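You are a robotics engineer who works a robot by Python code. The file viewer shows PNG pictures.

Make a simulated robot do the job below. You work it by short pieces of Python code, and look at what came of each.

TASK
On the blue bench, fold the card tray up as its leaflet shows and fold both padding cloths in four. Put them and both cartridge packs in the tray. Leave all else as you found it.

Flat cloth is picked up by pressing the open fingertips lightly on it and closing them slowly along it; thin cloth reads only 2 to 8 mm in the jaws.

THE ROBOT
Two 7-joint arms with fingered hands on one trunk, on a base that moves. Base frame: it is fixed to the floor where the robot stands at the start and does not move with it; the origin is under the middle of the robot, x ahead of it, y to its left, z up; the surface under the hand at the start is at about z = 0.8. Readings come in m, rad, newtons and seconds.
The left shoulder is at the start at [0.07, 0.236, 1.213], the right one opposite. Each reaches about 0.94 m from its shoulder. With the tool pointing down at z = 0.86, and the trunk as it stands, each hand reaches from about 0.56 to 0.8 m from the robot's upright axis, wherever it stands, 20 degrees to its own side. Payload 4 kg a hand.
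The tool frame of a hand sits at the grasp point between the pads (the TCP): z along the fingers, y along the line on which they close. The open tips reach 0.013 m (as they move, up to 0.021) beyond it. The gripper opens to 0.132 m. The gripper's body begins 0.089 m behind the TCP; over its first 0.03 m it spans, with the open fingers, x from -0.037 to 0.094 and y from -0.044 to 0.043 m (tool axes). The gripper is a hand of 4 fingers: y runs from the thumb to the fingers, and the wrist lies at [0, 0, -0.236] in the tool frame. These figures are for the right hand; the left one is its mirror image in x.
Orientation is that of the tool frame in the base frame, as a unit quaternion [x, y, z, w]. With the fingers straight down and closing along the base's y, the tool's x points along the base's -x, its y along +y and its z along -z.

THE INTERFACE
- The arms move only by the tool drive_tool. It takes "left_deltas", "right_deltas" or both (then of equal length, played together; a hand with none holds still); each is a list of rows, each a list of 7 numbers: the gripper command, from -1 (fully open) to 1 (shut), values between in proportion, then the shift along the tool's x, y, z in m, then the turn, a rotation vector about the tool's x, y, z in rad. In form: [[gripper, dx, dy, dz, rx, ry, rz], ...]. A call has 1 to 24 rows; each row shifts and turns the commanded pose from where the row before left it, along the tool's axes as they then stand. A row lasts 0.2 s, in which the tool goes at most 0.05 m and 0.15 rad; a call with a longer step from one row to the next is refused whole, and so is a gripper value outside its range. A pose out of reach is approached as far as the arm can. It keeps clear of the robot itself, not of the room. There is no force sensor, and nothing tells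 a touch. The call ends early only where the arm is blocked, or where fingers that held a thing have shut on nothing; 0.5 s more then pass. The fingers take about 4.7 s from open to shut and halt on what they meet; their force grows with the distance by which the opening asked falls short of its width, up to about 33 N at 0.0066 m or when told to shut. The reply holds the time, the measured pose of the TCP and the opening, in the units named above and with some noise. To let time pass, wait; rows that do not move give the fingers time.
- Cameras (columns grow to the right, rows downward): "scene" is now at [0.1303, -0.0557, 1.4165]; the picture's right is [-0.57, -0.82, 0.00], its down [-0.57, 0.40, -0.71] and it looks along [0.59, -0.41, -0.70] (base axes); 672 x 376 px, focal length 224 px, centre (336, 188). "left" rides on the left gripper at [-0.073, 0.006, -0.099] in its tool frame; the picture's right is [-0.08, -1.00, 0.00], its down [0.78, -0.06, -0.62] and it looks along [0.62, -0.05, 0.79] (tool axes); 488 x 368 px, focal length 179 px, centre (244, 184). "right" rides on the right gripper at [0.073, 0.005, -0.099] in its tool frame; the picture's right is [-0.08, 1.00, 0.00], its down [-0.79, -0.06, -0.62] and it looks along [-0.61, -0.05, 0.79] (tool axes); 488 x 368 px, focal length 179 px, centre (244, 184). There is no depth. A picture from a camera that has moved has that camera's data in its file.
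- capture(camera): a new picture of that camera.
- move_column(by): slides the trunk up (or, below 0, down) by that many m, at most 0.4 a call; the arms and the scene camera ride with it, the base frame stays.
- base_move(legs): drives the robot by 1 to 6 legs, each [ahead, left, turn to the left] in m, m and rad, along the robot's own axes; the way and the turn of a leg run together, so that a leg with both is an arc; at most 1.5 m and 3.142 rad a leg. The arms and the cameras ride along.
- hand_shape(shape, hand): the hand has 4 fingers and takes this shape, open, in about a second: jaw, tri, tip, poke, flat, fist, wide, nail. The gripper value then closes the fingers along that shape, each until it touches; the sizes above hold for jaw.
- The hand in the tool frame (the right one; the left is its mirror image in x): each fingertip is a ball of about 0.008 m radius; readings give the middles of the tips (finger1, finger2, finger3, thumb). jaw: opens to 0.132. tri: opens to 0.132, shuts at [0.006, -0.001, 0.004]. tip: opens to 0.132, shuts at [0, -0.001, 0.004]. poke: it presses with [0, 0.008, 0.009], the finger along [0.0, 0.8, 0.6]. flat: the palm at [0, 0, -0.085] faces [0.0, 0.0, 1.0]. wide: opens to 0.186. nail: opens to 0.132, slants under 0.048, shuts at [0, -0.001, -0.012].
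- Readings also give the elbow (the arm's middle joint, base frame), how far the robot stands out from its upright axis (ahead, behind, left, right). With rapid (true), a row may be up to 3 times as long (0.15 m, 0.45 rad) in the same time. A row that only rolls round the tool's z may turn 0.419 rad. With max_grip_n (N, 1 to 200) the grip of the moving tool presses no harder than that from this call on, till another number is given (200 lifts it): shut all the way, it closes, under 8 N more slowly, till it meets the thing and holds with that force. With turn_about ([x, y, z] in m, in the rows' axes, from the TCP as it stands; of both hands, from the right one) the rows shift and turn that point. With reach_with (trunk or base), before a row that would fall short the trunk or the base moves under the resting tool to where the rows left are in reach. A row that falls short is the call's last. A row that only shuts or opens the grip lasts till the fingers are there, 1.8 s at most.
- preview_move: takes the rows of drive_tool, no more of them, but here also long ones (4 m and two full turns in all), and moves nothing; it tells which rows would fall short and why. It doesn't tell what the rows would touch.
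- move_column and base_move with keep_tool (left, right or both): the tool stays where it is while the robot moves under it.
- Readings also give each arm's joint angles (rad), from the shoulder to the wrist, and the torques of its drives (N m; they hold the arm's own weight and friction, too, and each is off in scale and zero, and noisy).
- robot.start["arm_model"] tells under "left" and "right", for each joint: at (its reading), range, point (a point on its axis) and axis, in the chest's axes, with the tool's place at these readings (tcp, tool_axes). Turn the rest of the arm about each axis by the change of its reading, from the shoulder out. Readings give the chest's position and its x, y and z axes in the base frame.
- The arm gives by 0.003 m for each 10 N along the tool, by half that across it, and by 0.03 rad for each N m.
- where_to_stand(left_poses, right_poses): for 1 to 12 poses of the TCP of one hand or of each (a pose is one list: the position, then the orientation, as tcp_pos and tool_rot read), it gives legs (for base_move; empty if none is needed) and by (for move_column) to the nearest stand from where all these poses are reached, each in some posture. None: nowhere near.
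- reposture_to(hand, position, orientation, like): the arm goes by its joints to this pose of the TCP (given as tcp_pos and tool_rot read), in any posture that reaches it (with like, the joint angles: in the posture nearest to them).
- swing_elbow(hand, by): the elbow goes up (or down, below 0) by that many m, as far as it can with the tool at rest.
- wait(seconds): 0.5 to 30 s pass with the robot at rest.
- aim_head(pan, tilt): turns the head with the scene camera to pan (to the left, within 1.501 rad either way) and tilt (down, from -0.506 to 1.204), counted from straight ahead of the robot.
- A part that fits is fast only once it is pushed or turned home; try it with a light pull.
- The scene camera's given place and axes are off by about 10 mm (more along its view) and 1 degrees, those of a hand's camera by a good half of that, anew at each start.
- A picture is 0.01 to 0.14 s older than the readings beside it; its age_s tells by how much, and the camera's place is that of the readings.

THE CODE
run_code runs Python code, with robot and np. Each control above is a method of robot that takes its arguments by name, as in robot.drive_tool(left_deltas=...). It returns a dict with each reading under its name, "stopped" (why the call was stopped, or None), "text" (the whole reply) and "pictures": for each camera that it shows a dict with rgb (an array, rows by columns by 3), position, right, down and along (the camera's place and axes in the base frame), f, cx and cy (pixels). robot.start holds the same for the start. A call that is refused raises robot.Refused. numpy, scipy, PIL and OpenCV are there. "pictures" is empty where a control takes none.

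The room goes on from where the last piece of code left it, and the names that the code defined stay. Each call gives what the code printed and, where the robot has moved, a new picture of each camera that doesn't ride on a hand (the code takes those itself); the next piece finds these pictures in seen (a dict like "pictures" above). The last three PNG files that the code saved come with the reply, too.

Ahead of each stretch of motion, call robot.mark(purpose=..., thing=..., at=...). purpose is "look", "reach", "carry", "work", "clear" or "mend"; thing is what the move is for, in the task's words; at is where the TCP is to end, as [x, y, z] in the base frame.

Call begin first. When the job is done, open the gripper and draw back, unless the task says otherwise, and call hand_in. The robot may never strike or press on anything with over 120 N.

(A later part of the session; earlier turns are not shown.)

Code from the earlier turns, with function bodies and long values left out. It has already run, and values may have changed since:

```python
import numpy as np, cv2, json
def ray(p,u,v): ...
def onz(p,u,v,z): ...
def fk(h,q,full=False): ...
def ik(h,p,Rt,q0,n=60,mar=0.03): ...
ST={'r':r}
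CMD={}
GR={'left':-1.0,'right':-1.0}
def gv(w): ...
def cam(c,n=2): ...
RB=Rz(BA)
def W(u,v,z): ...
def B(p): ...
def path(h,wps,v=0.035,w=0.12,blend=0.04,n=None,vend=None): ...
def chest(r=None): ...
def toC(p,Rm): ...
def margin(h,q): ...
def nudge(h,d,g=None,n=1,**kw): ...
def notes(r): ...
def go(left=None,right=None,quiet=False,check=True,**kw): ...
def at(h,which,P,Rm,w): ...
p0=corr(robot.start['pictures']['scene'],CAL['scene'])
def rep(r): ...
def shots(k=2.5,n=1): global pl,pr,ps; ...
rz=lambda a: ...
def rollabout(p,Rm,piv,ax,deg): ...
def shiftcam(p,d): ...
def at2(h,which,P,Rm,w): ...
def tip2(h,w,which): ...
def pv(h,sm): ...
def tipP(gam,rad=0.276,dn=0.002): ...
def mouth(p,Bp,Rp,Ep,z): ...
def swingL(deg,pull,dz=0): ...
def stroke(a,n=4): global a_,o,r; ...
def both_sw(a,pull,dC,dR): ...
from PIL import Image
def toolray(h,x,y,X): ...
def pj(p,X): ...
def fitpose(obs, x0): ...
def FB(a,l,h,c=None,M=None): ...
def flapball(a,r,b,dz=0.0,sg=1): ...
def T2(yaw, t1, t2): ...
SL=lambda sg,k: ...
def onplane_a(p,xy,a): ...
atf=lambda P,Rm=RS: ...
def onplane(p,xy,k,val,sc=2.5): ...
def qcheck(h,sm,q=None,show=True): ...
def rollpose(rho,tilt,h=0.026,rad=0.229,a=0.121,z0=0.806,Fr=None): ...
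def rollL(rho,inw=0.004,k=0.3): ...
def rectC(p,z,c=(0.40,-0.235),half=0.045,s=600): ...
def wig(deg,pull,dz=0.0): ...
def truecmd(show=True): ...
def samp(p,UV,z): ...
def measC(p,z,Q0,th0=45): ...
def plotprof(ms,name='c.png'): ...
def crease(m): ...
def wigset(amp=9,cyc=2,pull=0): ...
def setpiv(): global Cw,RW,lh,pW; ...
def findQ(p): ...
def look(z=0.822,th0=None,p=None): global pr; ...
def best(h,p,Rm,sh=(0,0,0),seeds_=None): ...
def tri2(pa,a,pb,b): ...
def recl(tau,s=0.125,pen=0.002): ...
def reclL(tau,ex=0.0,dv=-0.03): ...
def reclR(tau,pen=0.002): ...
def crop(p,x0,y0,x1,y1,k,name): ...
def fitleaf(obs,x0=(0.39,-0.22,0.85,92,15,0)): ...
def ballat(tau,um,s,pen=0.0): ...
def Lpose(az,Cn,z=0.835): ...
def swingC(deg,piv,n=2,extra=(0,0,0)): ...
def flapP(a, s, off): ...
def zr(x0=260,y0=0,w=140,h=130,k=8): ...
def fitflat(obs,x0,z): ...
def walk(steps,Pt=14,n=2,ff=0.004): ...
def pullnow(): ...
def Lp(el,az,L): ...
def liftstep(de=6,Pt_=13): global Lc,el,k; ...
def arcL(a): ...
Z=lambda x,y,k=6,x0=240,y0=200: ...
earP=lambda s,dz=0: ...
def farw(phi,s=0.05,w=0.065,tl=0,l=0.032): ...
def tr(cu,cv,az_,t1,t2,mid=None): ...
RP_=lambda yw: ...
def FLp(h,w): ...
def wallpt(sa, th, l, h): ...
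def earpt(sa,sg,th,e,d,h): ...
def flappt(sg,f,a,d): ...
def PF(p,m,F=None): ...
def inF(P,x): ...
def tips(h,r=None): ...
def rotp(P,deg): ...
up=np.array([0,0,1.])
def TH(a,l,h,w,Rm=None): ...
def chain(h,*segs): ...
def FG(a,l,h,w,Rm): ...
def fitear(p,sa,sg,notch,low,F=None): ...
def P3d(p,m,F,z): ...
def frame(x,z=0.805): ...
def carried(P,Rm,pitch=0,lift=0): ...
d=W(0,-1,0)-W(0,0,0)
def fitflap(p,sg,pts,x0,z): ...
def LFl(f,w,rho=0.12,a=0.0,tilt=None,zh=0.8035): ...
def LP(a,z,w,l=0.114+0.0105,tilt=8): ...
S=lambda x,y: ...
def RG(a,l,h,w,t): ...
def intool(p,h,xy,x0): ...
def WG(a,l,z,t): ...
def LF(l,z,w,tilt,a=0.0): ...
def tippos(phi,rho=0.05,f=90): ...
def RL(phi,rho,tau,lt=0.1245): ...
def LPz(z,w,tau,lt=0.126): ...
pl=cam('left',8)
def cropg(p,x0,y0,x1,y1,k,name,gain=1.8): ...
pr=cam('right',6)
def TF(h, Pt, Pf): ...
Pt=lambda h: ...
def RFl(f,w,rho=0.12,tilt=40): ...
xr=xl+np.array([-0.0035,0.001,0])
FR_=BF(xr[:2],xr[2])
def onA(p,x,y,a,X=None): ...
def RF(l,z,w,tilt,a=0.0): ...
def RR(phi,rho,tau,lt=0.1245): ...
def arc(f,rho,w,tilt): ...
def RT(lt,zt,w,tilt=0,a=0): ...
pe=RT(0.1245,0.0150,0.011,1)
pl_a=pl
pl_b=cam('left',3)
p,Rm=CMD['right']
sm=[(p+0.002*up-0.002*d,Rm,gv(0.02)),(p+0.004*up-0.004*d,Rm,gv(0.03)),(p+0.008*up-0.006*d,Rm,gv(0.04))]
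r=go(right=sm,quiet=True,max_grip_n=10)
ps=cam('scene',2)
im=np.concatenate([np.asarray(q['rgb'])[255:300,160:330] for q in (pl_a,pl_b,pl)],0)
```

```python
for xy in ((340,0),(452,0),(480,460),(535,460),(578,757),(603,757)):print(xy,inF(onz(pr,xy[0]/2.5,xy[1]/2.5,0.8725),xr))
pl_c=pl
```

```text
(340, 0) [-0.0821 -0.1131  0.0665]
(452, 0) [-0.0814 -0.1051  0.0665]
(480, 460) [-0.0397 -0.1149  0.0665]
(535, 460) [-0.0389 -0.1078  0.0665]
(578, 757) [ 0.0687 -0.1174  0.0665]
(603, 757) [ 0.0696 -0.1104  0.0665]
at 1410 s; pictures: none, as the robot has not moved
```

```python
s1=[RF(0.083,0.05,0.045,3),RF(0.086,0.088,0.045,8),RF(0.100,0.094,0.04,8),RF(0.1105,0.088,0.04,8)]
sm=chain('right',(s1,dict(v=0.018,blend=0.008)),([RF(0.1105,0.081,0.04,8)],dict(n=2)))
print(len(sm),pv('right',sm))
robot.mark(purpose='work',thing='card tray right end wall (press top down)',at=list(map(float,RF(0.1105,0.07,0.04,8)[0])))
r=go(right=sm,quiet=True);rep(r);r00=r
print([inF(t,xr) for t in tips('right')])
shots(n=2);ps=cam('scene',2);crop(ps,250,170,450,310,6,'s.png')
pl_d=pl
```

```text
10 every row is in reach
l at [ 0.2024 -0.1821  0.818 ] err [ 1.2 -0.6  7. ] F [-1.7  1.3 17.4] tip 1.8 | r at [ 0.2003 -0.3737  0.8825] err [-0.8  0.7  0.4] F [-0.4 -0.5 -4.7] tip 5.6 |  None
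[array([-0.0239, -0.11  ,  0.0759]), array([-0.0007, -0.1097,  0.0756]), array([ 0.0218, -0.1094,  0.0753]), array([-0.001 , -0.1672,  0.0686])]
at 1413 s; pictures: scene, r.png, l.png, s.png
```

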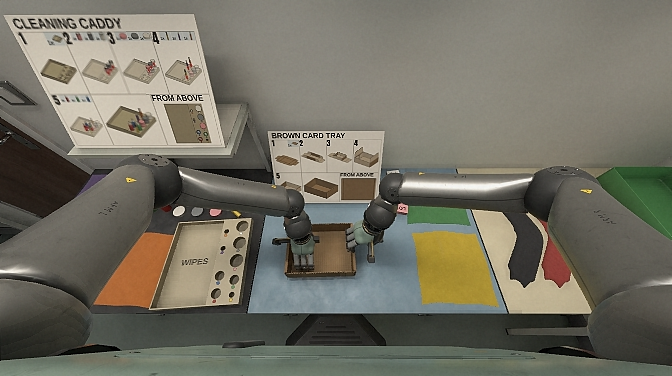

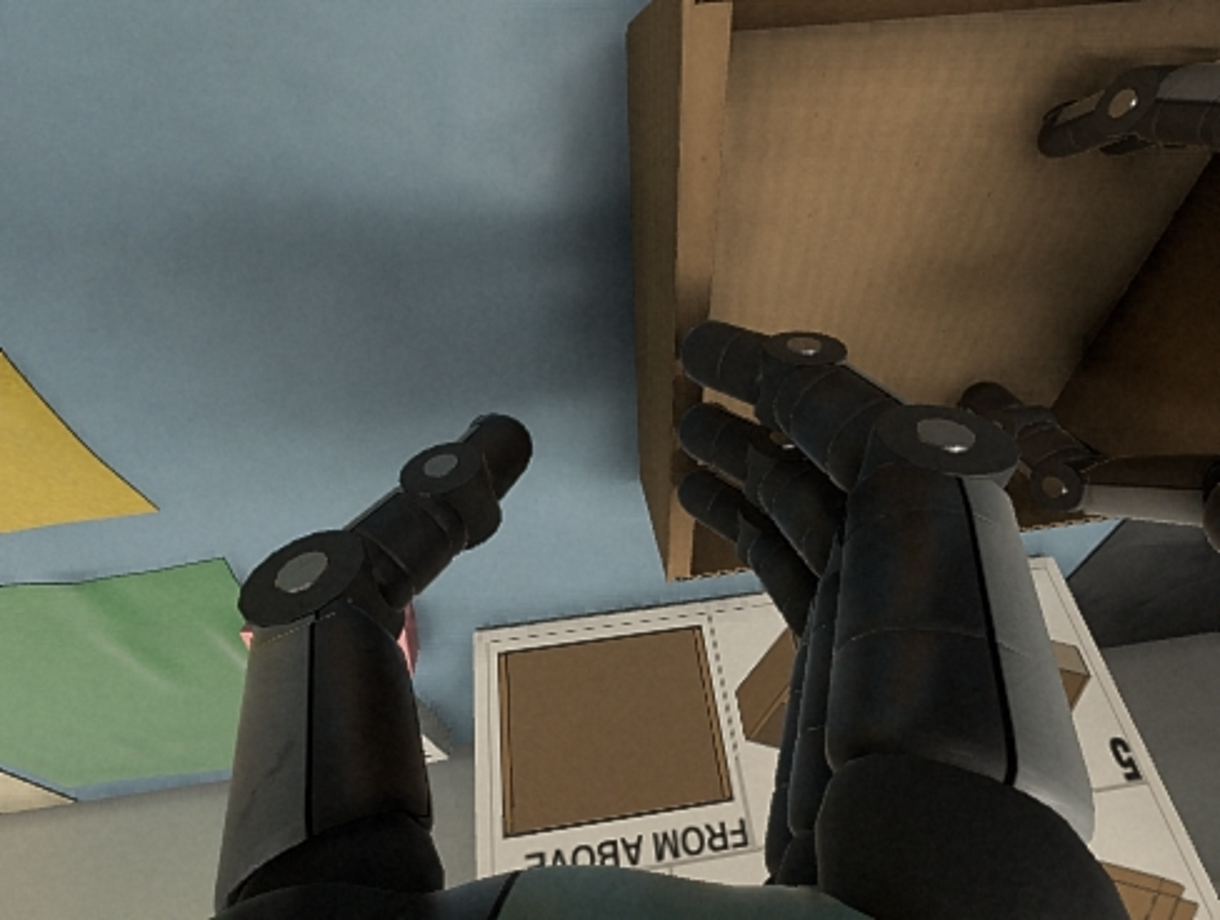

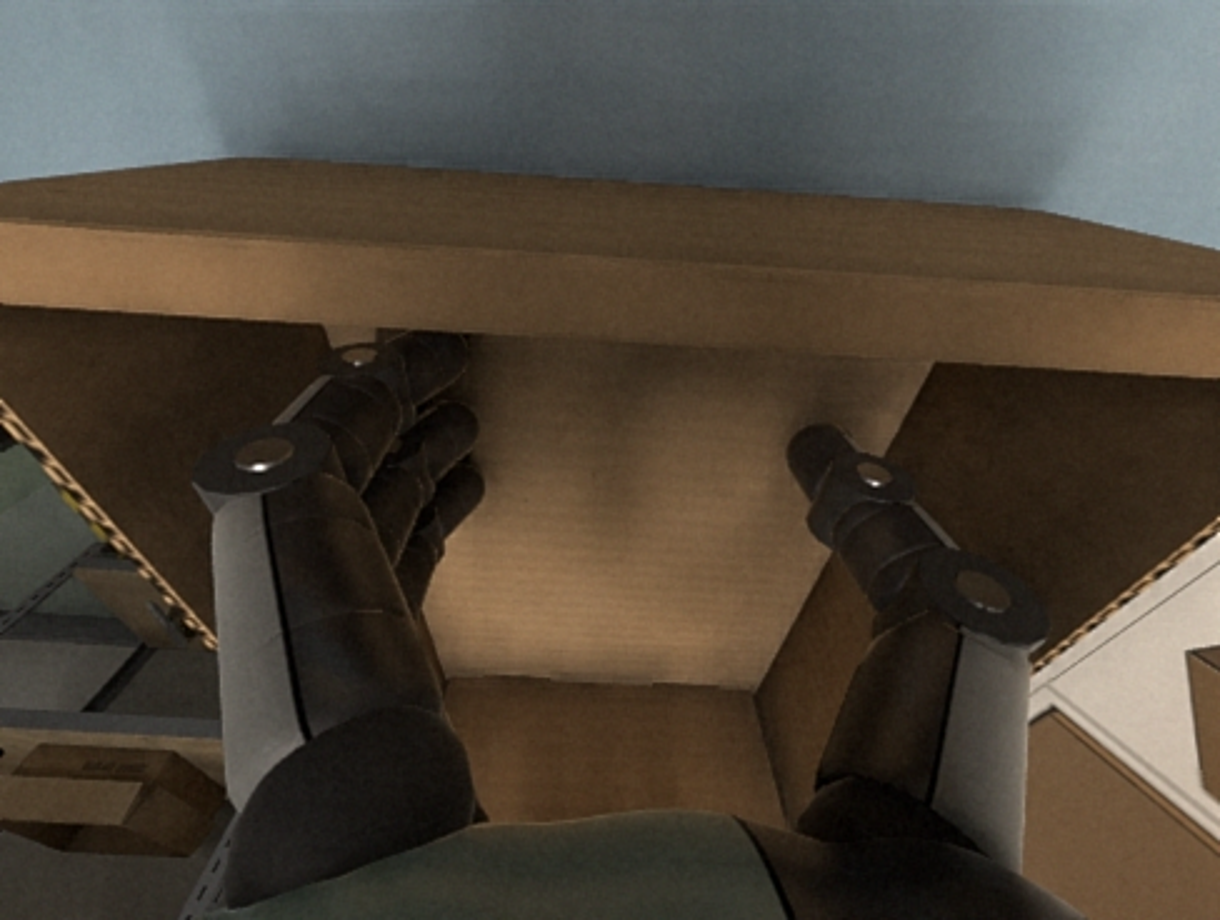

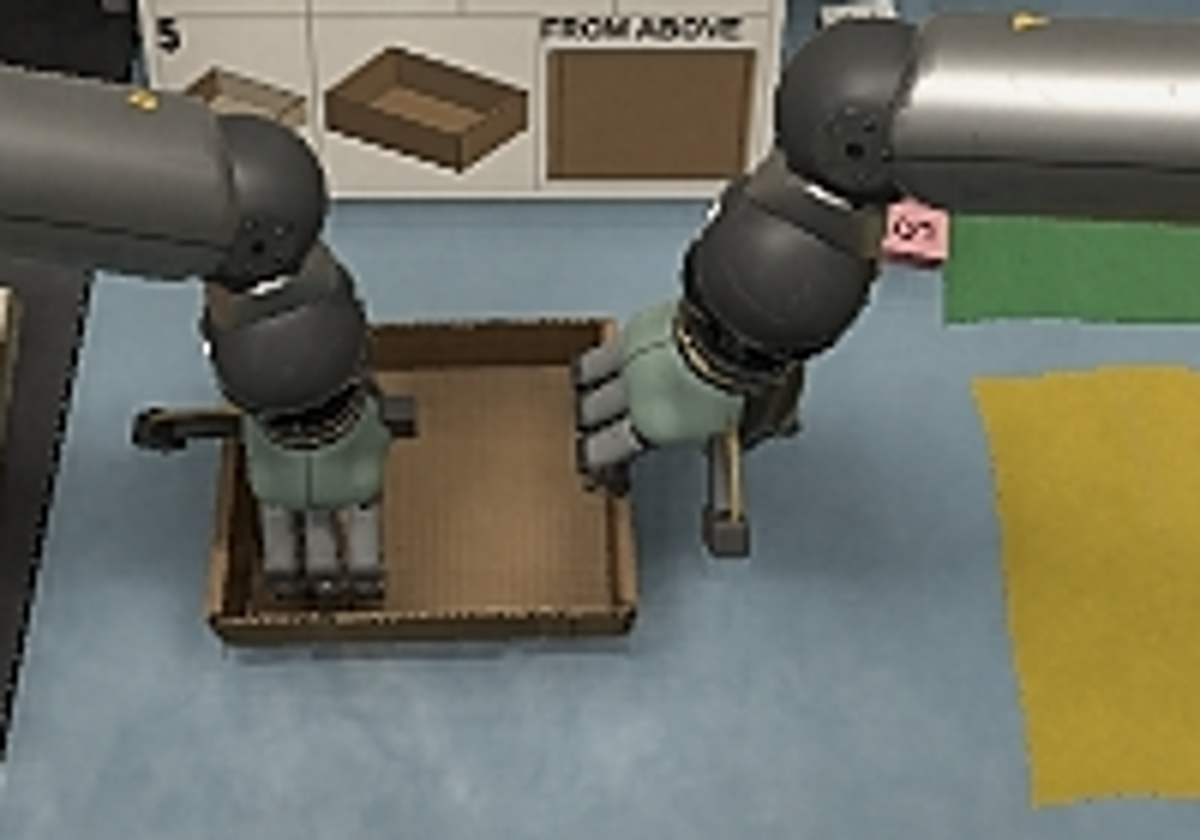

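```python
for xy in ((684,10),(732,10),(676,300),(711,300),(668,578),(692,578)):print(xy,inF(onz(pr,xy[0]/2.5,xy[1]/2.5,0.872),xr))
r=go(right=path('right',[RF(0.1115,0.074,0.04,8)],n=3),quiet=True);rep(r);print([inF(t,xr) for t in tips('right')])
pl_e=cam('left',3);pr_e=cam('right',2)
r=go(right=path('right',[RF(0.1115,0.0675,0.04,8)],n=3),quiet=True);rep(r);print([inF(t,xr) for t in tips('right')],notes(r))
shots(n=3)
im=np.concatenate([np.asarray(q['rgb'])[260:290,160:330] for q in (pl_d,pl_e,pl)],0)
Image.fromarray(np.clip(im*1.6,0,255).astype(np.uint8)).resize((170*7,90*7),Image.BICUBIC).save('l.png')
```

```text
(684, 10) [-0.085  -0.1146  0.066 ]
(732, 10) [-0.0843 -0.106   0.066 ]
(676, 300) [-0.0346 -0.1161  0.066 ]
(711, 300) [-0.0333 -0.1073  0.066 ]
(668, 578) [ 0.0764 -0.1196  0.066 ]
(692, 578) [ 0.0791 -0.1097  0.066 ]
l at [ 0.2021 -0.182   0.8178] err [ 0.9 -0.5  6.8] F [-1.6  1.7 17.7] tip 1.3 | r at [ 0.2008 -0.373   0.8798] err [-0.4  2.4  4.7] F [-1.   0.6  8.6] tip 0.7 |  None
[array([-0.0234, -0.1092,  0.0735]), array([ 0.0002, -0.1096,  0.0728]), array([ 0.0223, -0.1086,  0.0729]), array([-0.0005, -0.1664,  0.0656])]
l at [ 0.2022 -0.182   0.8178] err [ 1.  -0.5  6.8] F [-1.   1.6 17. ] tip 2.3 | r at [ 0.201  -0.3723  0.8777] err [-0.2  3.1  9.1] F [-1.4  0.7 19.5] tip 0.7 |  None
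[array([-0.0232, -0.1086,  0.0717]), array([-0.0002, -0.1091,  0.0718]), array([ 0.0225, -0.1079,  0.0712]), array([-0.0003, -0.1656,  0.0632])] ["right joints allow a turn about the tool's z of: [2.269, -4.363]"]
at 1415 s; pictures: scene, r.png, l.png
```

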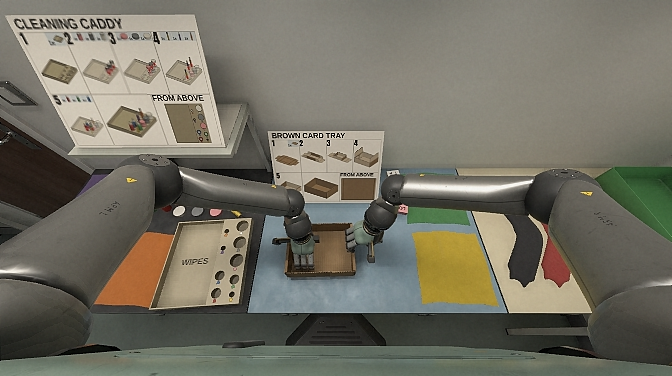

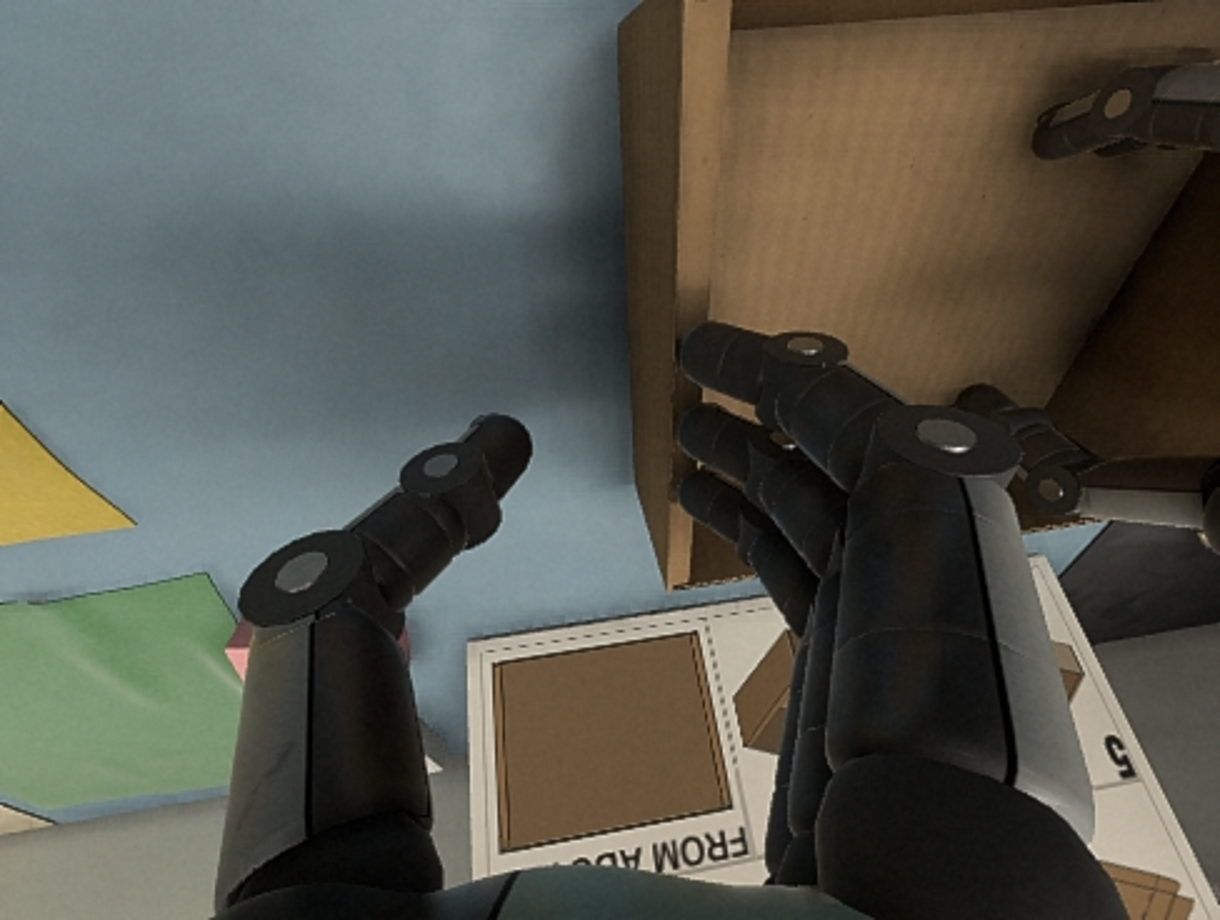

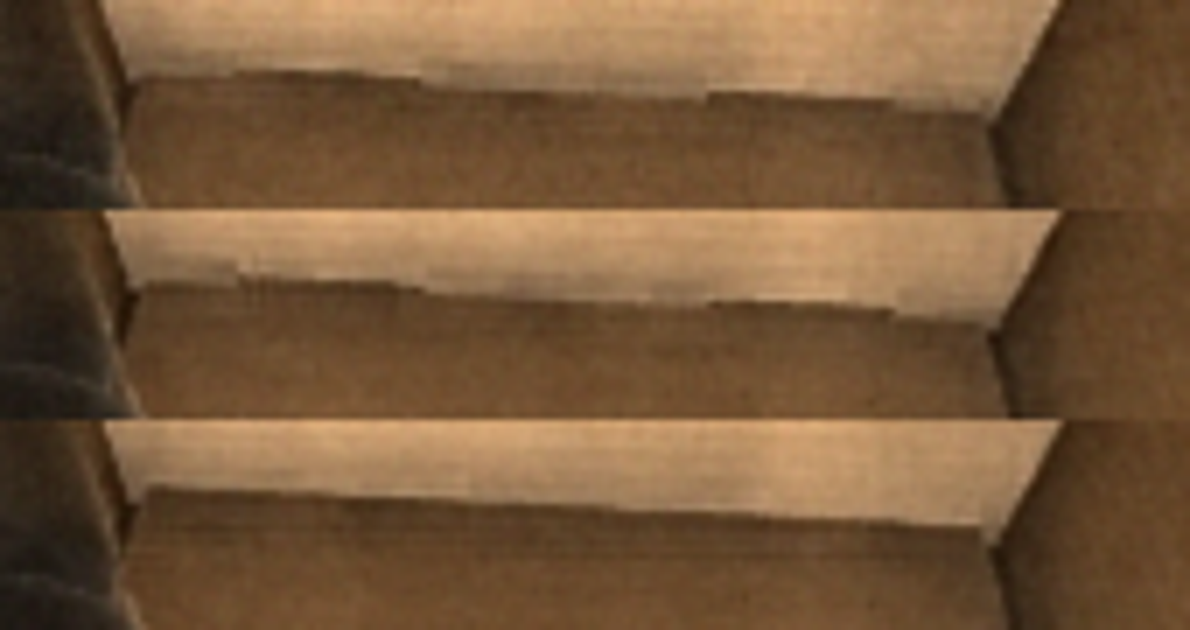

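```python
pl_f=pl
robot.mark(purpose='clear',thing='card tray',at=list(map(float,RF(0.115,0.125,0.05,6)[0])))
r=go(right=path('right',[RF(0.1115,0.09,0.04,8),RF(0.118,0.135,0.055,6)],v=0.018,blend=0.005),quiet=True);rep(r)
shots(n=3);ps=cam('scene',2);crop(ps,250,170,450,310,6,'s.png')
im=np.concatenate([np.asarray(q['rgb'])[260:290,160:330] for q in (pl_d,pl_f,pl)],0)
Image.fromarray(np.clip(im*1.6,0,255).astype(np.uint8)).resize((170*7,90*7),Image.BICUBIC).save('l.png')
```

```text
l at [ 0.2028 -0.182   0.8179] err [ 1.6 -0.5  6.9] F [-1.4  1.6 17. ] tip 2.3 | r at [ 0.2015 -0.3893  0.9372] err [0.2 0.1 0.9] F [-0.   0.7 -0.3] tip 7.7 |  None
at 1416 s; pictures: scene, r.png, s.png, l.png
```

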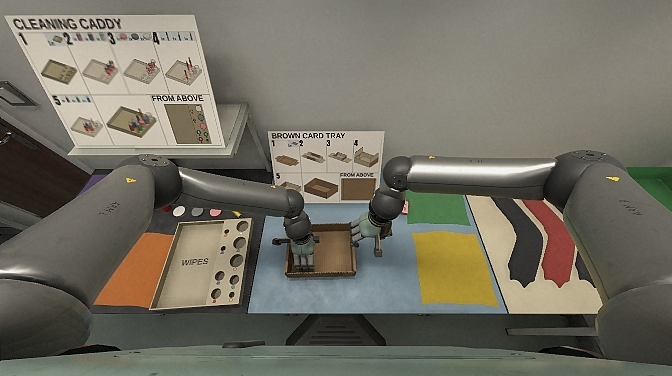

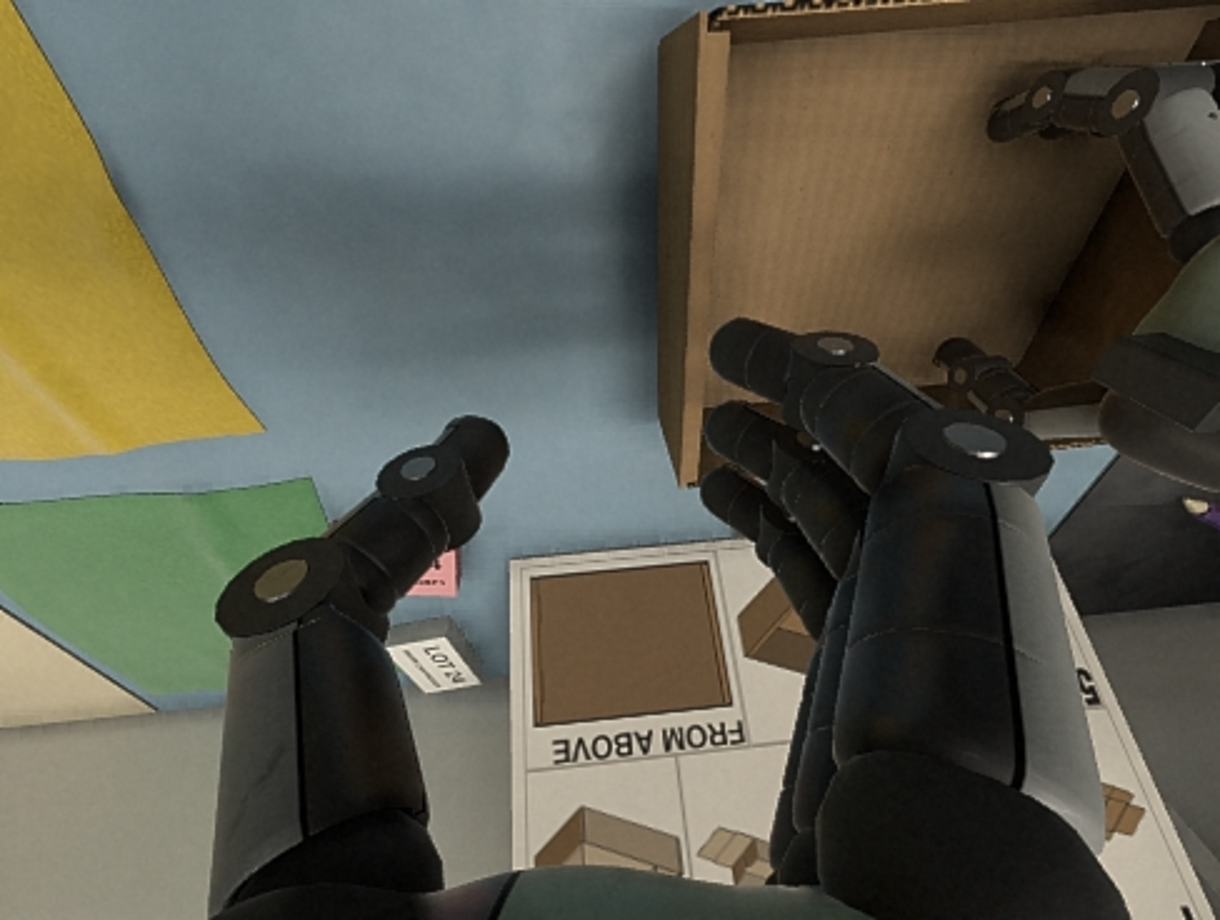

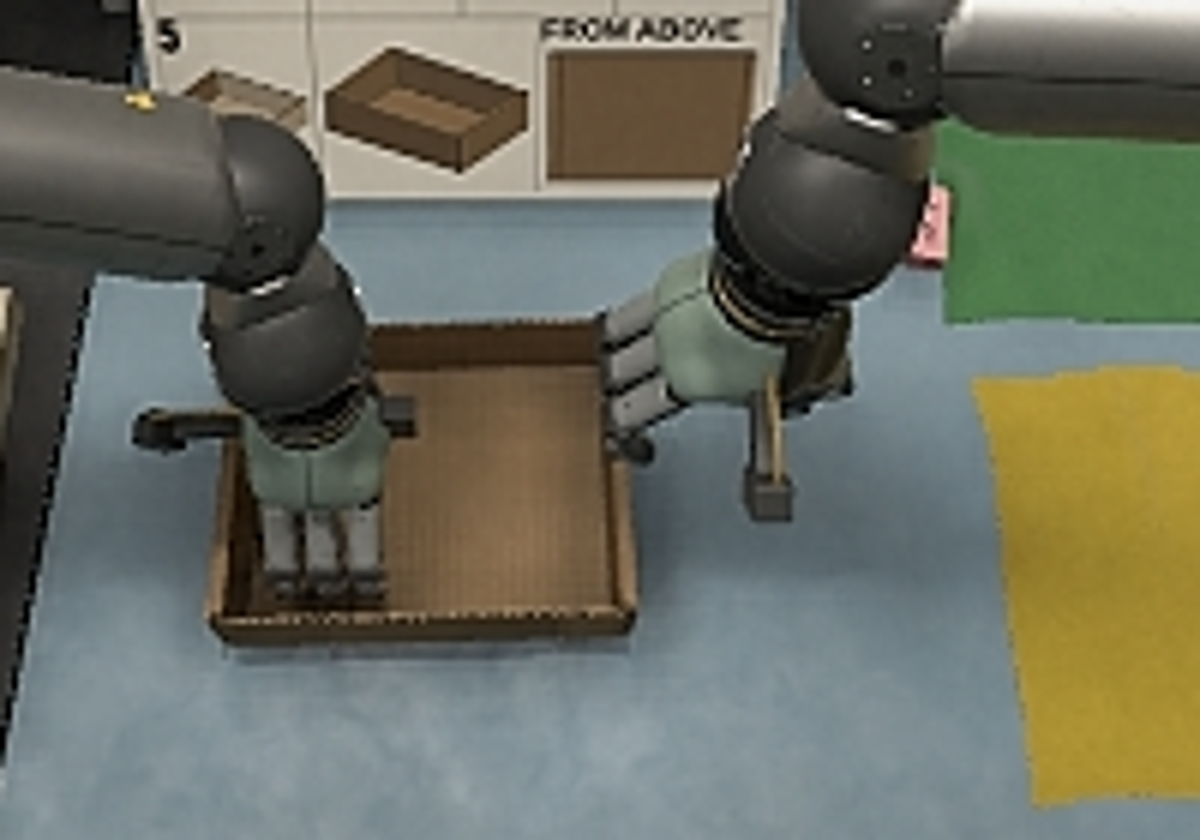

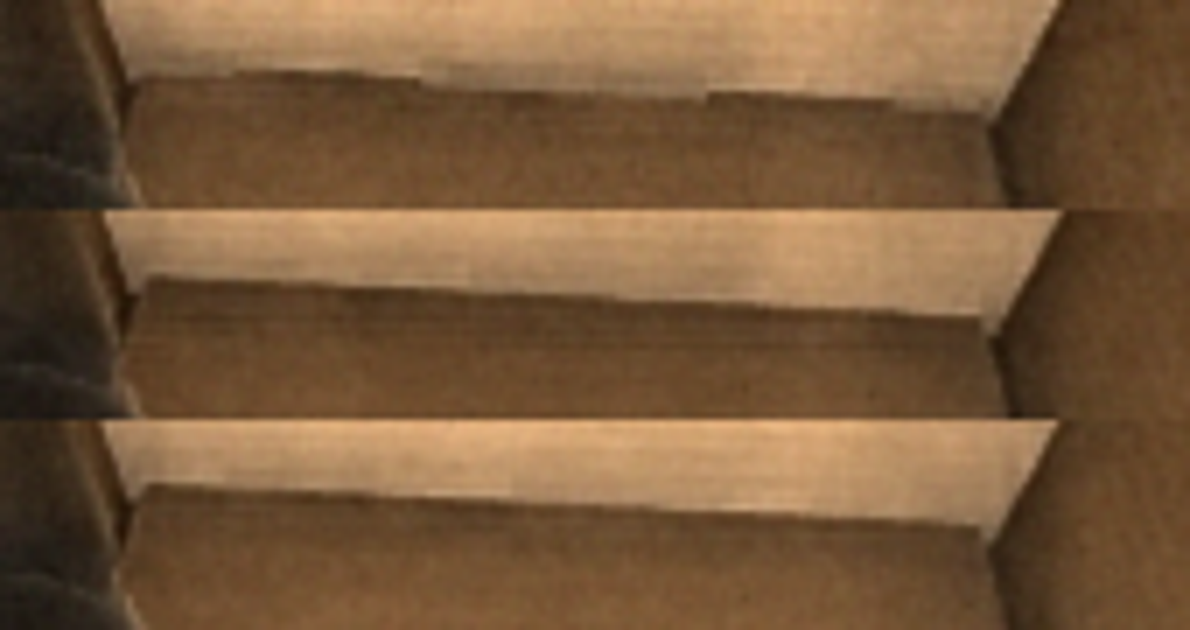

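```python
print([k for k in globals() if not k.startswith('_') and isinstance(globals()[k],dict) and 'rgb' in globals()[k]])
c=pj(p0,W(0.41,0.1,0.805));print(c,B(p0['position']))
x0,y0=int(c[0])-60,int(c[1])-45
x0=max(x0,0)
crop(p0,x0,y0,x0+130,y0+90,9,'s.png');print(x0,y0)
Image.fromarray(np.asarray(p0['rgb'],np.uint8)).resize((1344,752),Image.BICUBIC).save('r.png')
```

```text
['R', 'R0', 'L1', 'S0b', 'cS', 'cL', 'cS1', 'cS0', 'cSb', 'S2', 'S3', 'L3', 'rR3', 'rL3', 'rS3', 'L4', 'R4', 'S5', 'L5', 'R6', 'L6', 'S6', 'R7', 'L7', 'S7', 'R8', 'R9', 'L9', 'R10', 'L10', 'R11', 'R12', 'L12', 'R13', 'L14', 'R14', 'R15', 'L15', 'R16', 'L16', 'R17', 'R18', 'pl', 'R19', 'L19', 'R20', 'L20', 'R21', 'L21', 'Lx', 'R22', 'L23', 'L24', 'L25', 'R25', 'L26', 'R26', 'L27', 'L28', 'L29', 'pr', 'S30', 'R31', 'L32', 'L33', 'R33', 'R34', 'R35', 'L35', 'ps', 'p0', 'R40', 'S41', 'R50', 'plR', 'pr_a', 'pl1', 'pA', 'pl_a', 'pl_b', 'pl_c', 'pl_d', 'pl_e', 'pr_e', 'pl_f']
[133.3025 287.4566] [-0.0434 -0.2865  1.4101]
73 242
at 1416 s; pictures: s.png, r.png
```

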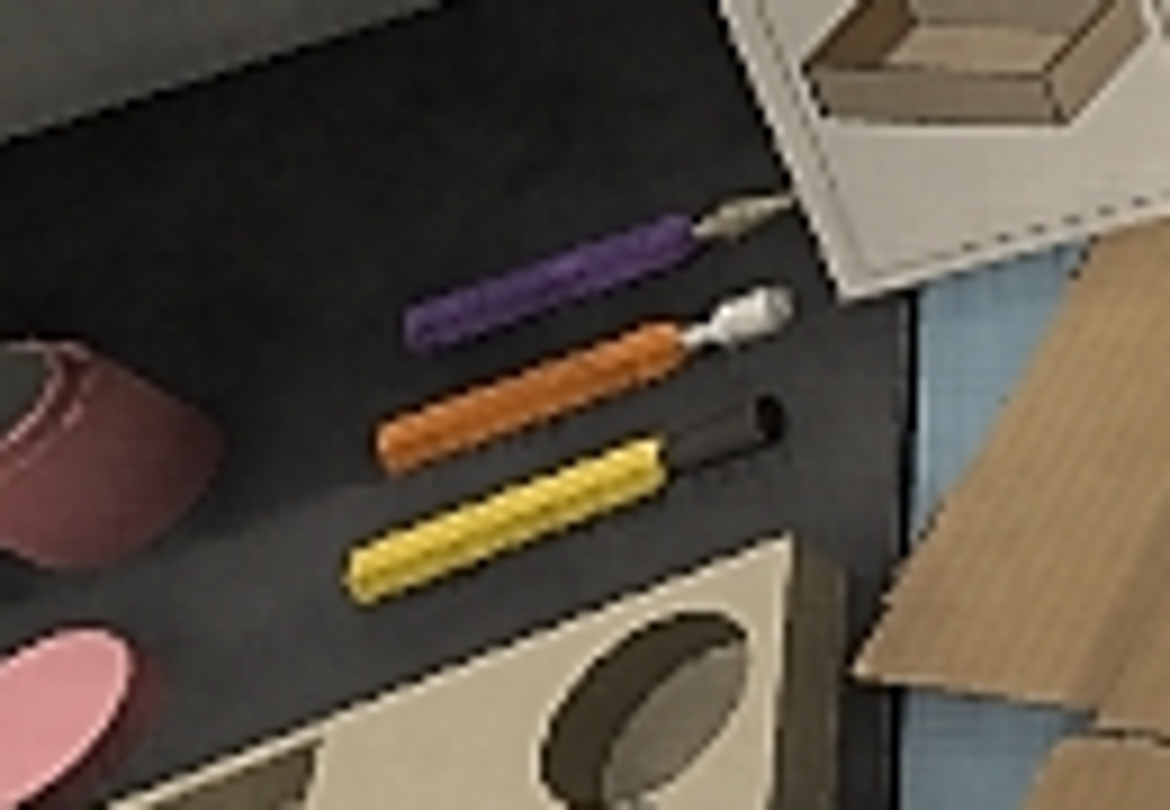

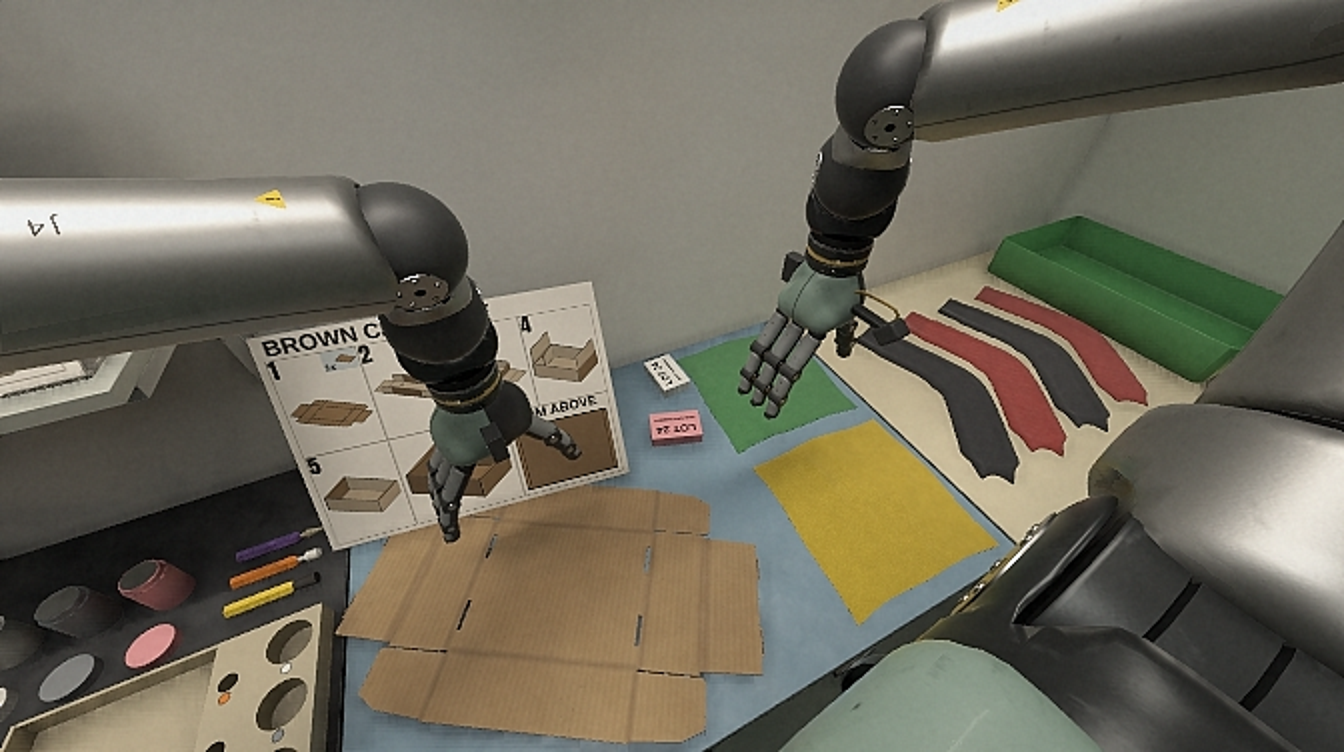

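```python
orig={}
for n,a,b in (('purple',(412,333),(795,200)),('orange',(385,452),(790,305)),('yellow',(352,580),(778,415))):
    A=B(onz(p0,73+a[0]/9,242+a[1]/9,0.807));Bb=B(onz(p0,73+b[0]/9,242+b[1]/9,0.807));orig[n]=(A,Bb)
    print(n,A.round(3),Bb.round(3),((A+Bb)/2).round(3),np.degrees(np.arctan2(*(Bb-A)[[1,0]])).round(1),np.linalg.norm(Bb-A).round(3))
print('pink jar base',B(onz(p0,73+120/9,242+480/9,0.80)).round(3),'lid',B(onz(p0,75,323,0.81)).round(3))
print('leaflet corner',B(onz(p0,73+840/9,242+298/9,0.80)).round(3),B(onz(p0,315,236,0.80)).round(3))
def onU(p,x,y,u):
    o,dv=ray(p,x,y);ob=B(o);db=RB.T@dv;return ob+db*(u-ob[0])/db[0]
crop(ps,40,0,300,230,5,'s.png')
print('shelf back corner',onU(ps,247,103,0.598).round(3))
zsh=onU(ps,247,103,0.598)[2]
print('front corner',B(onz(ps,228,147,zsh)).round(3),B(onz(ps,70,148,zsh)).round(3))
p,Rm=CMD['left']
wps=[(p+0.04*up,Rm,gv(0.085)),(p+0.095*up,Rm,gv(0.07)),(W(0.28,-0.03,0.925),T2(170,-10,0),gv(0.05)),(W(0.35,0.09,0.915),T2(155,-18,0),gv(0.036))]
sm=path('left',wps,v=0.035,blend=0.04);print(len(sm),pv('left',sm))
```

```text
purple [0.453 0.138 0.807] [0.452 0.036 0.807] [0.452 0.087 0.807] -90.5 0.102
orange [0.414 0.138 0.807] [0.413 0.035 0.807] [0.413 0.087 0.807] -90.3 0.103
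yellow [0.376 0.139 0.807] [0.377 0.036 0.807] [0.376 0.087 0.807] -89.5 0.104
pink jar base [0.443 0.212 0.8  ] lid [0.367 0.209 0.81 ]
leaflet corner [0.414 0.025 0.8  ] [ 0.356 -0.399  0.8  ]
shelf back corner [0.598 0.012 1.156]
front corner [0.398 0.023 1.156] [0.395 0.48  1.156]
15 every row is in reach
at 1416 s; pictures: scene, s.png
```

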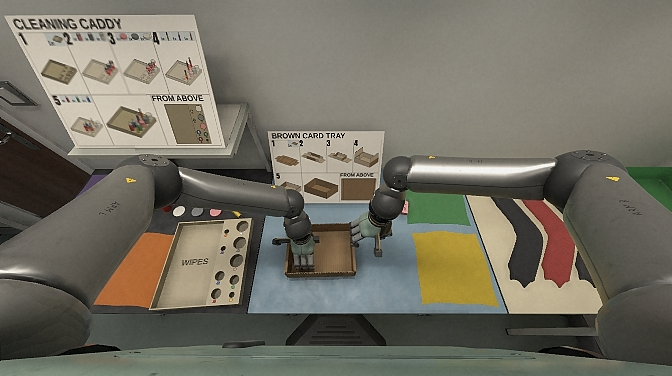

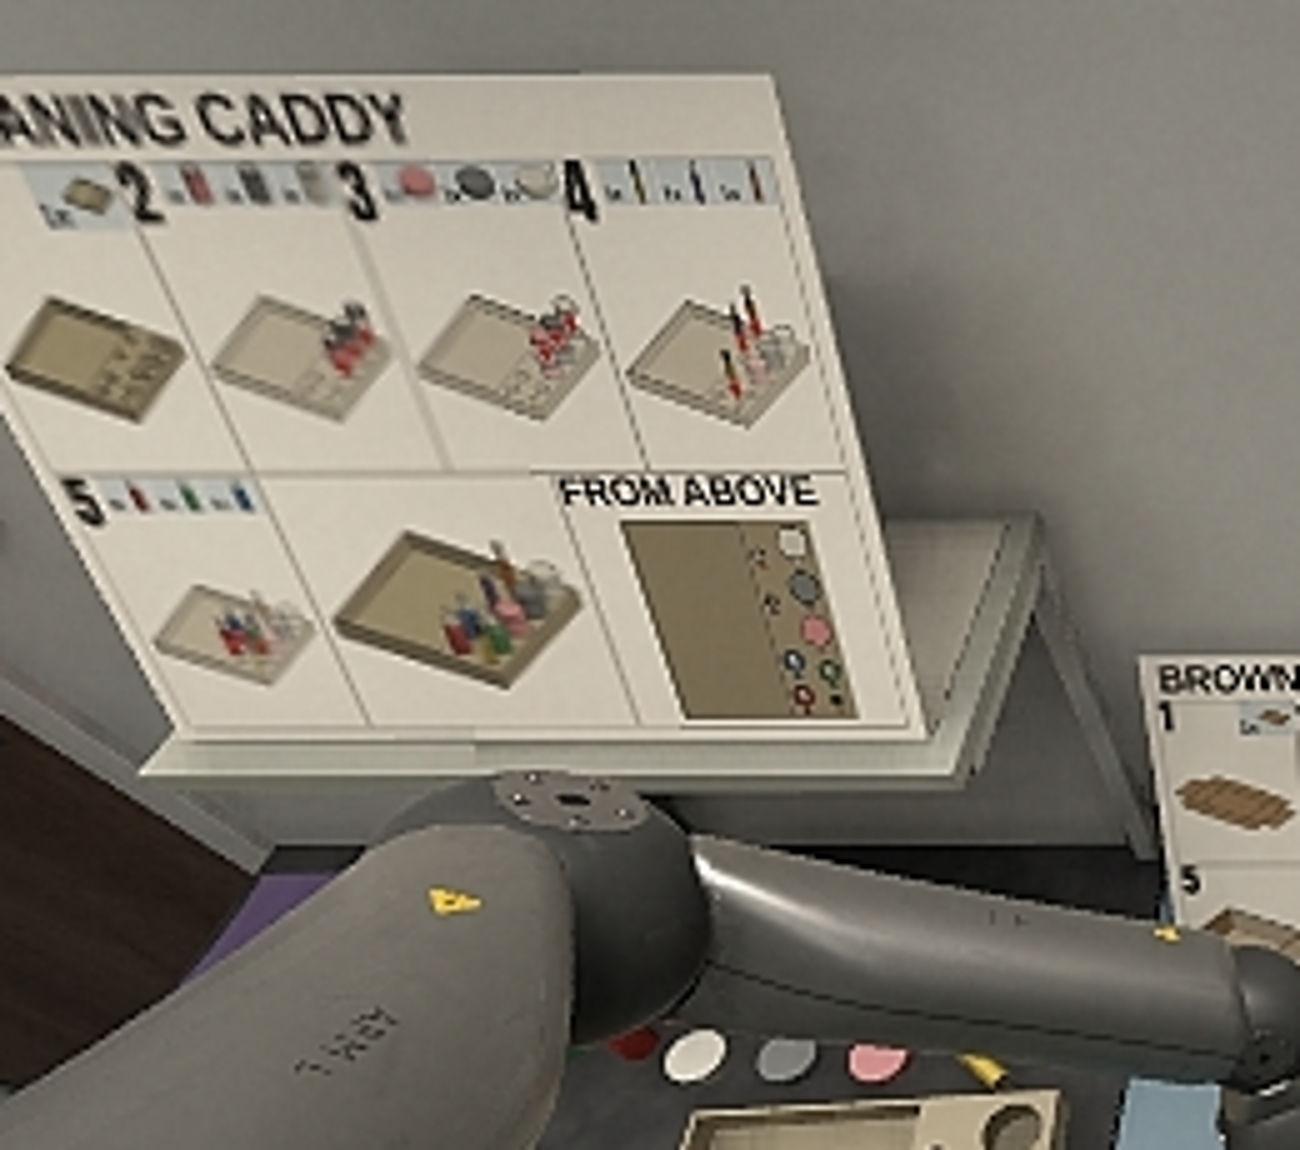

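```python
def armpts(h,q):
    c,M=chest();P=fk(h,q,True)[2];return [B(c+M@x) for x in P]
def boxd(X,lo,hi): return np.linalg.norm(np.maximum(np.maximum(np.array(lo)-X,X-np.array(hi)),0),axis=-1)
def shelfclear(h,p,Rm,q0=None):
    q0=np.array(ST['r'][h+'_joint angles']) if q0 is None else q0
    q,e=ik(h,*toC(p,Rm),q0);P=armpts(h,q);E=P[3];Wr=B(p-0.236*Rm[:,2]);H=B(p-0.09*Rm[:,2])
    X=np.r_[np.linspace(E,Wr,30),np.linspace(Wr,H,10)]
    return q,E.round(2),Wr.round(3),round(float(boxd(X,(0.395,0.015,1.13),(0.6,0.48,1.45)).min()-0.05),3),e
q=np.array(ST['r']['left_joint angles']);print(np.round(armpts('left',q),3),B(np.array(ST['r']['left_elbow'])))
for p_,R_,g_ in wps[1:]+[(W(0.44,0.13,0.813),T2(150,-12,0),0),(W(0.453,0.1,0.813),T2(180,-12,0),0),(W(0.453,0.1,0.83),T2(180,-12,0),0),(W(0.453,0.1,0.83),T2(180,-5,0),0)]:
    q,E,Wr,cl,e=shelfclear('left',p_,R_,q);print(q.round(2),E,Wr,cl,np.round(e,4),'m %.2f'%margin('left',q))
```

```text
[[-0.128 -0.122  1.457]
 [-0.128 -0.049  1.457]
 [-0.039 -0.013  1.416]
 [ 0.17   0.046  1.303]
 [ 0.226 -0.168  1.128]
 [ 0.2   -0.18   1.055]
 [ 0.2   -0.18   1.   ]] [0.1708 0.0437 1.3041]
[ 1.29  0.42 -2.01  1.77 -1.07 -0.36 -0.24] [0.18 0.07 1.35] [ 0.201 -0.182  1.142] 0.158 0.0 m 0.39
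[ 1.41  0.82 -2.11  1.81 -0.81 -0.37 -0.85] [0.12 0.19 1.4 ] [ 0.24  -0.023  1.157] 0.104 0.0002 m 0.45
[ 1.42  0.99 -2.19  1.53 -0.51 -0.09 -1.48] [0.08 0.23 1.41] [0.284 0.121 1.139] 0.054 0.0 m 0.37
[ 1.07  0.42 -2.27  0.39 -0.44  0.54 -1.57] [0.15 0.07 1.28] [0.398 0.155 1.044] 0.01 0.0002 m 0.29
[ 1.07  0.39 -2.04  0.44 -0.63  0.25 -1.22] [0.16 0.06 1.29] [0.404 0.1   1.044] 0.006 0.0001 m 0.41
[ 1.12  0.46 -2.    0.59 -0.66  0.18 -1.22] [0.16 0.08 1.3 ] [0.404 0.1   1.061] -0.007 0.0 m 0.55
[ 1.08  0.23 -2.52  0.21 -0.52  0.68 -0.88] [0.16 0.01 1.27] [0.432 0.1   1.065] -0.021 0.0002 m 0.04
at 1416 s; pictures: none, as the robot has not moved
```

```python
def shelfclear(h,p,Rm,q0=None,dz=0):
    q0=np.array(ST['r'][h+'_joint angles']) if q0 is None else q0
    q,e=ik(h,*toC(p+dz*up,Rm),q0);P=armpts(h,q);E=P[3]-dz*up;Wr=B(p-0.236*Rm[:,2]);H=B(p-0.09*Rm[:,2])
    X=np.r_[np.linspace(E,Wr,30),np.linspace(Wr,H,10)]
    return q,E.round(2),Wr.round(3),round(float(boxd(X,(0.395,0.015,1.13),(0.6,0.48,1.45)).min()-0.05),3),e
for dz in (0.15,0.22,0.28):
    print('dz',dz);q=np.array(ST['r']['left_joint angles'])
    for k,(p_,R_,g_) in enumerate(wps[1:]+[(W(0.44,0.13,0.813),T2(150,-5,0),0),(W(0.453,0.1,0.813),T2(180,-5,0),0),(W(0.453,0.1,0.83),T2(180,-5,0),0),(W(0.453,0.1,0.83),T2(180,-10,0),0)]):
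        q,E,Wr,cl,e=shelfclear('left',p_,R_,q,dz*min(k/2,1));print('  ',q.round(2),E,Wr,cl,np.round(e,4),'m %.2f'%margin('left',q))
print(robot.start['arm_model']['left'].keys() if isinstance(robot.start['arm_model']['left'],dict) else robot.start['arm_model']['left'])
print(ST['r']['text'])
```

```text
dz 0.15
   [ 1.29  0.42 -2.01  1.77 -1.07 -0.36 -0.24] [0.18 0.07 1.35] [ 0.201 -0.182  1.142] 0.158 0.0 m 0.39
   [ 1.55  0.89 -2.05  1.96 -0.99 -0.32 -0.75] [0.11 0.2  1.36] [ 0.24  -0.023  1.157] 0.104 0.0001 m 0.47
   [ 1.71  1.17 -2.05  1.79 -0.9  -0.08 -1.42] [0.03 0.26 1.31] [0.284 0.121 1.139] 0.054 0.0 m 0.51
   [ 1.47  0.65 -2.17  0.92 -0.89  0.32 -1.67] [0.16 0.14 1.26] [0.422 0.14  1.048] -0.004 0.0 m 0.40
   [ 1.42  0.6  -2.01  0.89 -0.99  0.18 -1.18] [0.17 0.12 1.25] [0.432 0.1   1.048] -0.007 0.0 m 0.47
   [ 1.45  0.62 -2.    0.94 -1.02  0.17 -1.17] [0.17 0.13 1.26] [0.432 0.1   1.065] -0.02 0.0002 m 0.44
   [ 1.45  0.72 -1.97  1.1  -0.94  0.06 -1.13] [0.15 0.16 1.26] [0.412 0.1   1.062] -0.006 0.0 m 0.52
dz 0.22
   [ 1.29  0.42 -2.01  1.77 -1.07 -0.36 -0.24] [0.18 0.07 1.35] [ 0.201 -0.182  1.142] 0.158 0.0 m 0.39
   [ 1.61  0.92 -2.01  2.02 -1.07 -0.28 -0.71] [0.11 0.21 1.34] [ 0.24  -0.023  1.157] 0.104 0.0 m 0.39
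   [ 1.83  1.21 -1.98  1.85 -1.08 -0.02 -1.38] [0.02 0.27 1.26] [0.284 0.121 1.139] 0.054 0.0 m 0.38
   [ 1.61  0.73 -2.11  1.06 -1.04  0.28 -1.68] [0.15 0.16 1.23] [0.422 0.14  1.048] 0.003 0.0 m 0.43
   [ 1.55  0.67 -1.98  1.04 -1.12  0.16 -1.15] [0.16 0.15 1.22] [0.432 0.1   1.048] -0.001 0.0 m 0.35
   [ 1.58  0.69 -1.97  1.06 -1.15  0.16 -1.15] [0.16 0.15 1.23] [0.432 0.1   1.065] -0.013 0.0002 m 0.32
   [ 1.58  0.78 -1.94  1.21 -1.07  0.05 -1.1 ] [0.14 0.17 1.23] [0.412 0.1   1.062] -0.001 0.0 m 0.39
dz 0.28
   [ 1.29  0.42 -2.01  1.77 -1.07 -0.36 -0.24] [0.18 0.07 1.35] [ 0.201 -0.182  1.142] 0.158 0.0 m 0.39
   [ 1.67  0.94 -1.98  2.06 -1.14 -0.24 -0.67] [0.1  0.21 1.33] [ 0.24  -0.023  1.157] 0.104 0.0 m 0.33
   [ 1.94  1.22 -1.91  1.87 -1.23  0.05 -1.35] [0.01 0.27 1.22] [0.284 0.121 1.139] 0.054 0.0 m 0.24
   [ 1.71  0.77 -2.06  1.12 -1.17  0.27 -1.7 ] [0.14 0.17 1.2 ] [0.422 0.14  1.048] 0.009 0.0001 m 0.30
   [ 1.66  0.71 -1.95  1.11 -1.23  0.16 -1.14] [0.15 0.16 1.19] [0.432 0.1   1.048] 0.006 0.0 m 0.24
   [ 1.69  0.72 -1.94  1.12 -1.26  0.17 -1.14] [0.15 0.16 1.2 ] [0.432 0.1   1.065] -0.007 0.0 m 0.21
   [ 1.69  0.8  -1.92  1.27 -1.19  0.07 -1.09] [0.13 0.18 1.2 ] [0.412 0.1   1.062] 0.004 0.0 m 0.28
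dict_keys(['at', 'range', 'point', 'axis', 'slides', 'tcp', 'tool_axes'])
time: 1416.3
left_tcp_pos: [0.4011, -0.0049, 0.8179]
left_tool_rot: [-0.654, 0.757, -0.001, -0.001]
left_gripper_width: 0.0894
left_shape: jaw
left_fingertips: [[-0.0227, 0.0526, 0.0051], [0.0003, 0.0535, 0.0052], [0.0238, 0.0535, 0.0047], [0.0006, -0.0544, 0.0032]]
left_joint angles: [1.141, 0.354, -2.082, 1.531, -0.885, -0.377, -0.401]
left_joint torques: [8.13, 1.86, 0.71, 3.03, 0.53, -0.23, -0.03]
left_elbow: [0.4061, 0.223, 1.3041]
right_tcp_pos: [0.3662, -0.2092, 0.9372]
right_tool_rot: [0.072, 0.996, 0.053, 0.003]
right_gripper_width: 0.0541
right_shape: jaw
right_fingertips: [[0.0227, 0.0343, 0.0055], [0.0, 0.0347, 0.0048], [-0.0227, 0.0353, 0.0057], [0.0002, -0.0375, 0.0037]]
right_joint angles: [1.154, 0.59, -1.737, 1.873, -1.176, -0.408, 1.183]
right_joint torques: [15.74, 1.07, 7.23, 2.13, -0.12, 0.16, -0.08]
right_elbow: [0.2661, -0.4969, 1.329]
right joints allow a turn about the tool's z of: [1.92, -4.363]
trunk travel left (down, up): [-0.936, 0.004]
robot x, y, heading: [-0.0128, -0.0435, -0.167]
stands out: [0.5, 0.29, 0.41, 0.47]
chest position: [-0.0083, -0.0434, 1.4571]
chest axes: [[0.9866, -0.1631, -0.002], [0.1631, 0.9866, 0.0003], [0.0019, -0.0006, 1.0]]
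head pan, tilt: [-0.002, 0.998]
at 1416 s; pictures: none, as the robot has not moved
```

```python
p,Rm=CMD['left']
wps=[(p+0.04*up,Rm,gv(0.085)),(p+0.095*up,Rm,gv(0.07)),(W(0.28,-0.03,0.92),T2(170,-8,0),gv(0.05)),(W(0.35,0.10,0.895),T2(150,-12,0),gv(0.034))]
sm=path('left',wps,v=0.035,blend=0.04);print(len(sm),pv('left',sm),shelfclear('left',*wps[-1][:2])[1:])
robot.mark(purpose='mend',thing='small tools on the black table (put back)',at=list(map(float,wps[-1][0])))
r=go(left=sm,quiet=True);rep(r);rl0=r
shots(n=2);ps=cam('scene',2);crop(ps,150,130,400,310,5,'s.png')
print(B(np.array(r['left_elbow'])))
```

```text
15 every row is in reach (array([0.11, 0.2 , 1.41]), array([0.308, 0.125, 1.126]), 0.037, np.float64(6.083522308454788e-06))
l at [0.35   0.0999 0.8951] err [ 0.  -0.1  0.1] F [-1.3 -2.2  0.6] tip 28.5 | r at [ 0.2019 -0.3881  0.9362] err [ 0.5  1.2 -0.1] F [-0.1  1.  -1.8] tip 7.7 |  None
[0.0936 0.2104 1.392 ]
at 1420 s; pictures: scene, r.png, l.png, s.png
```

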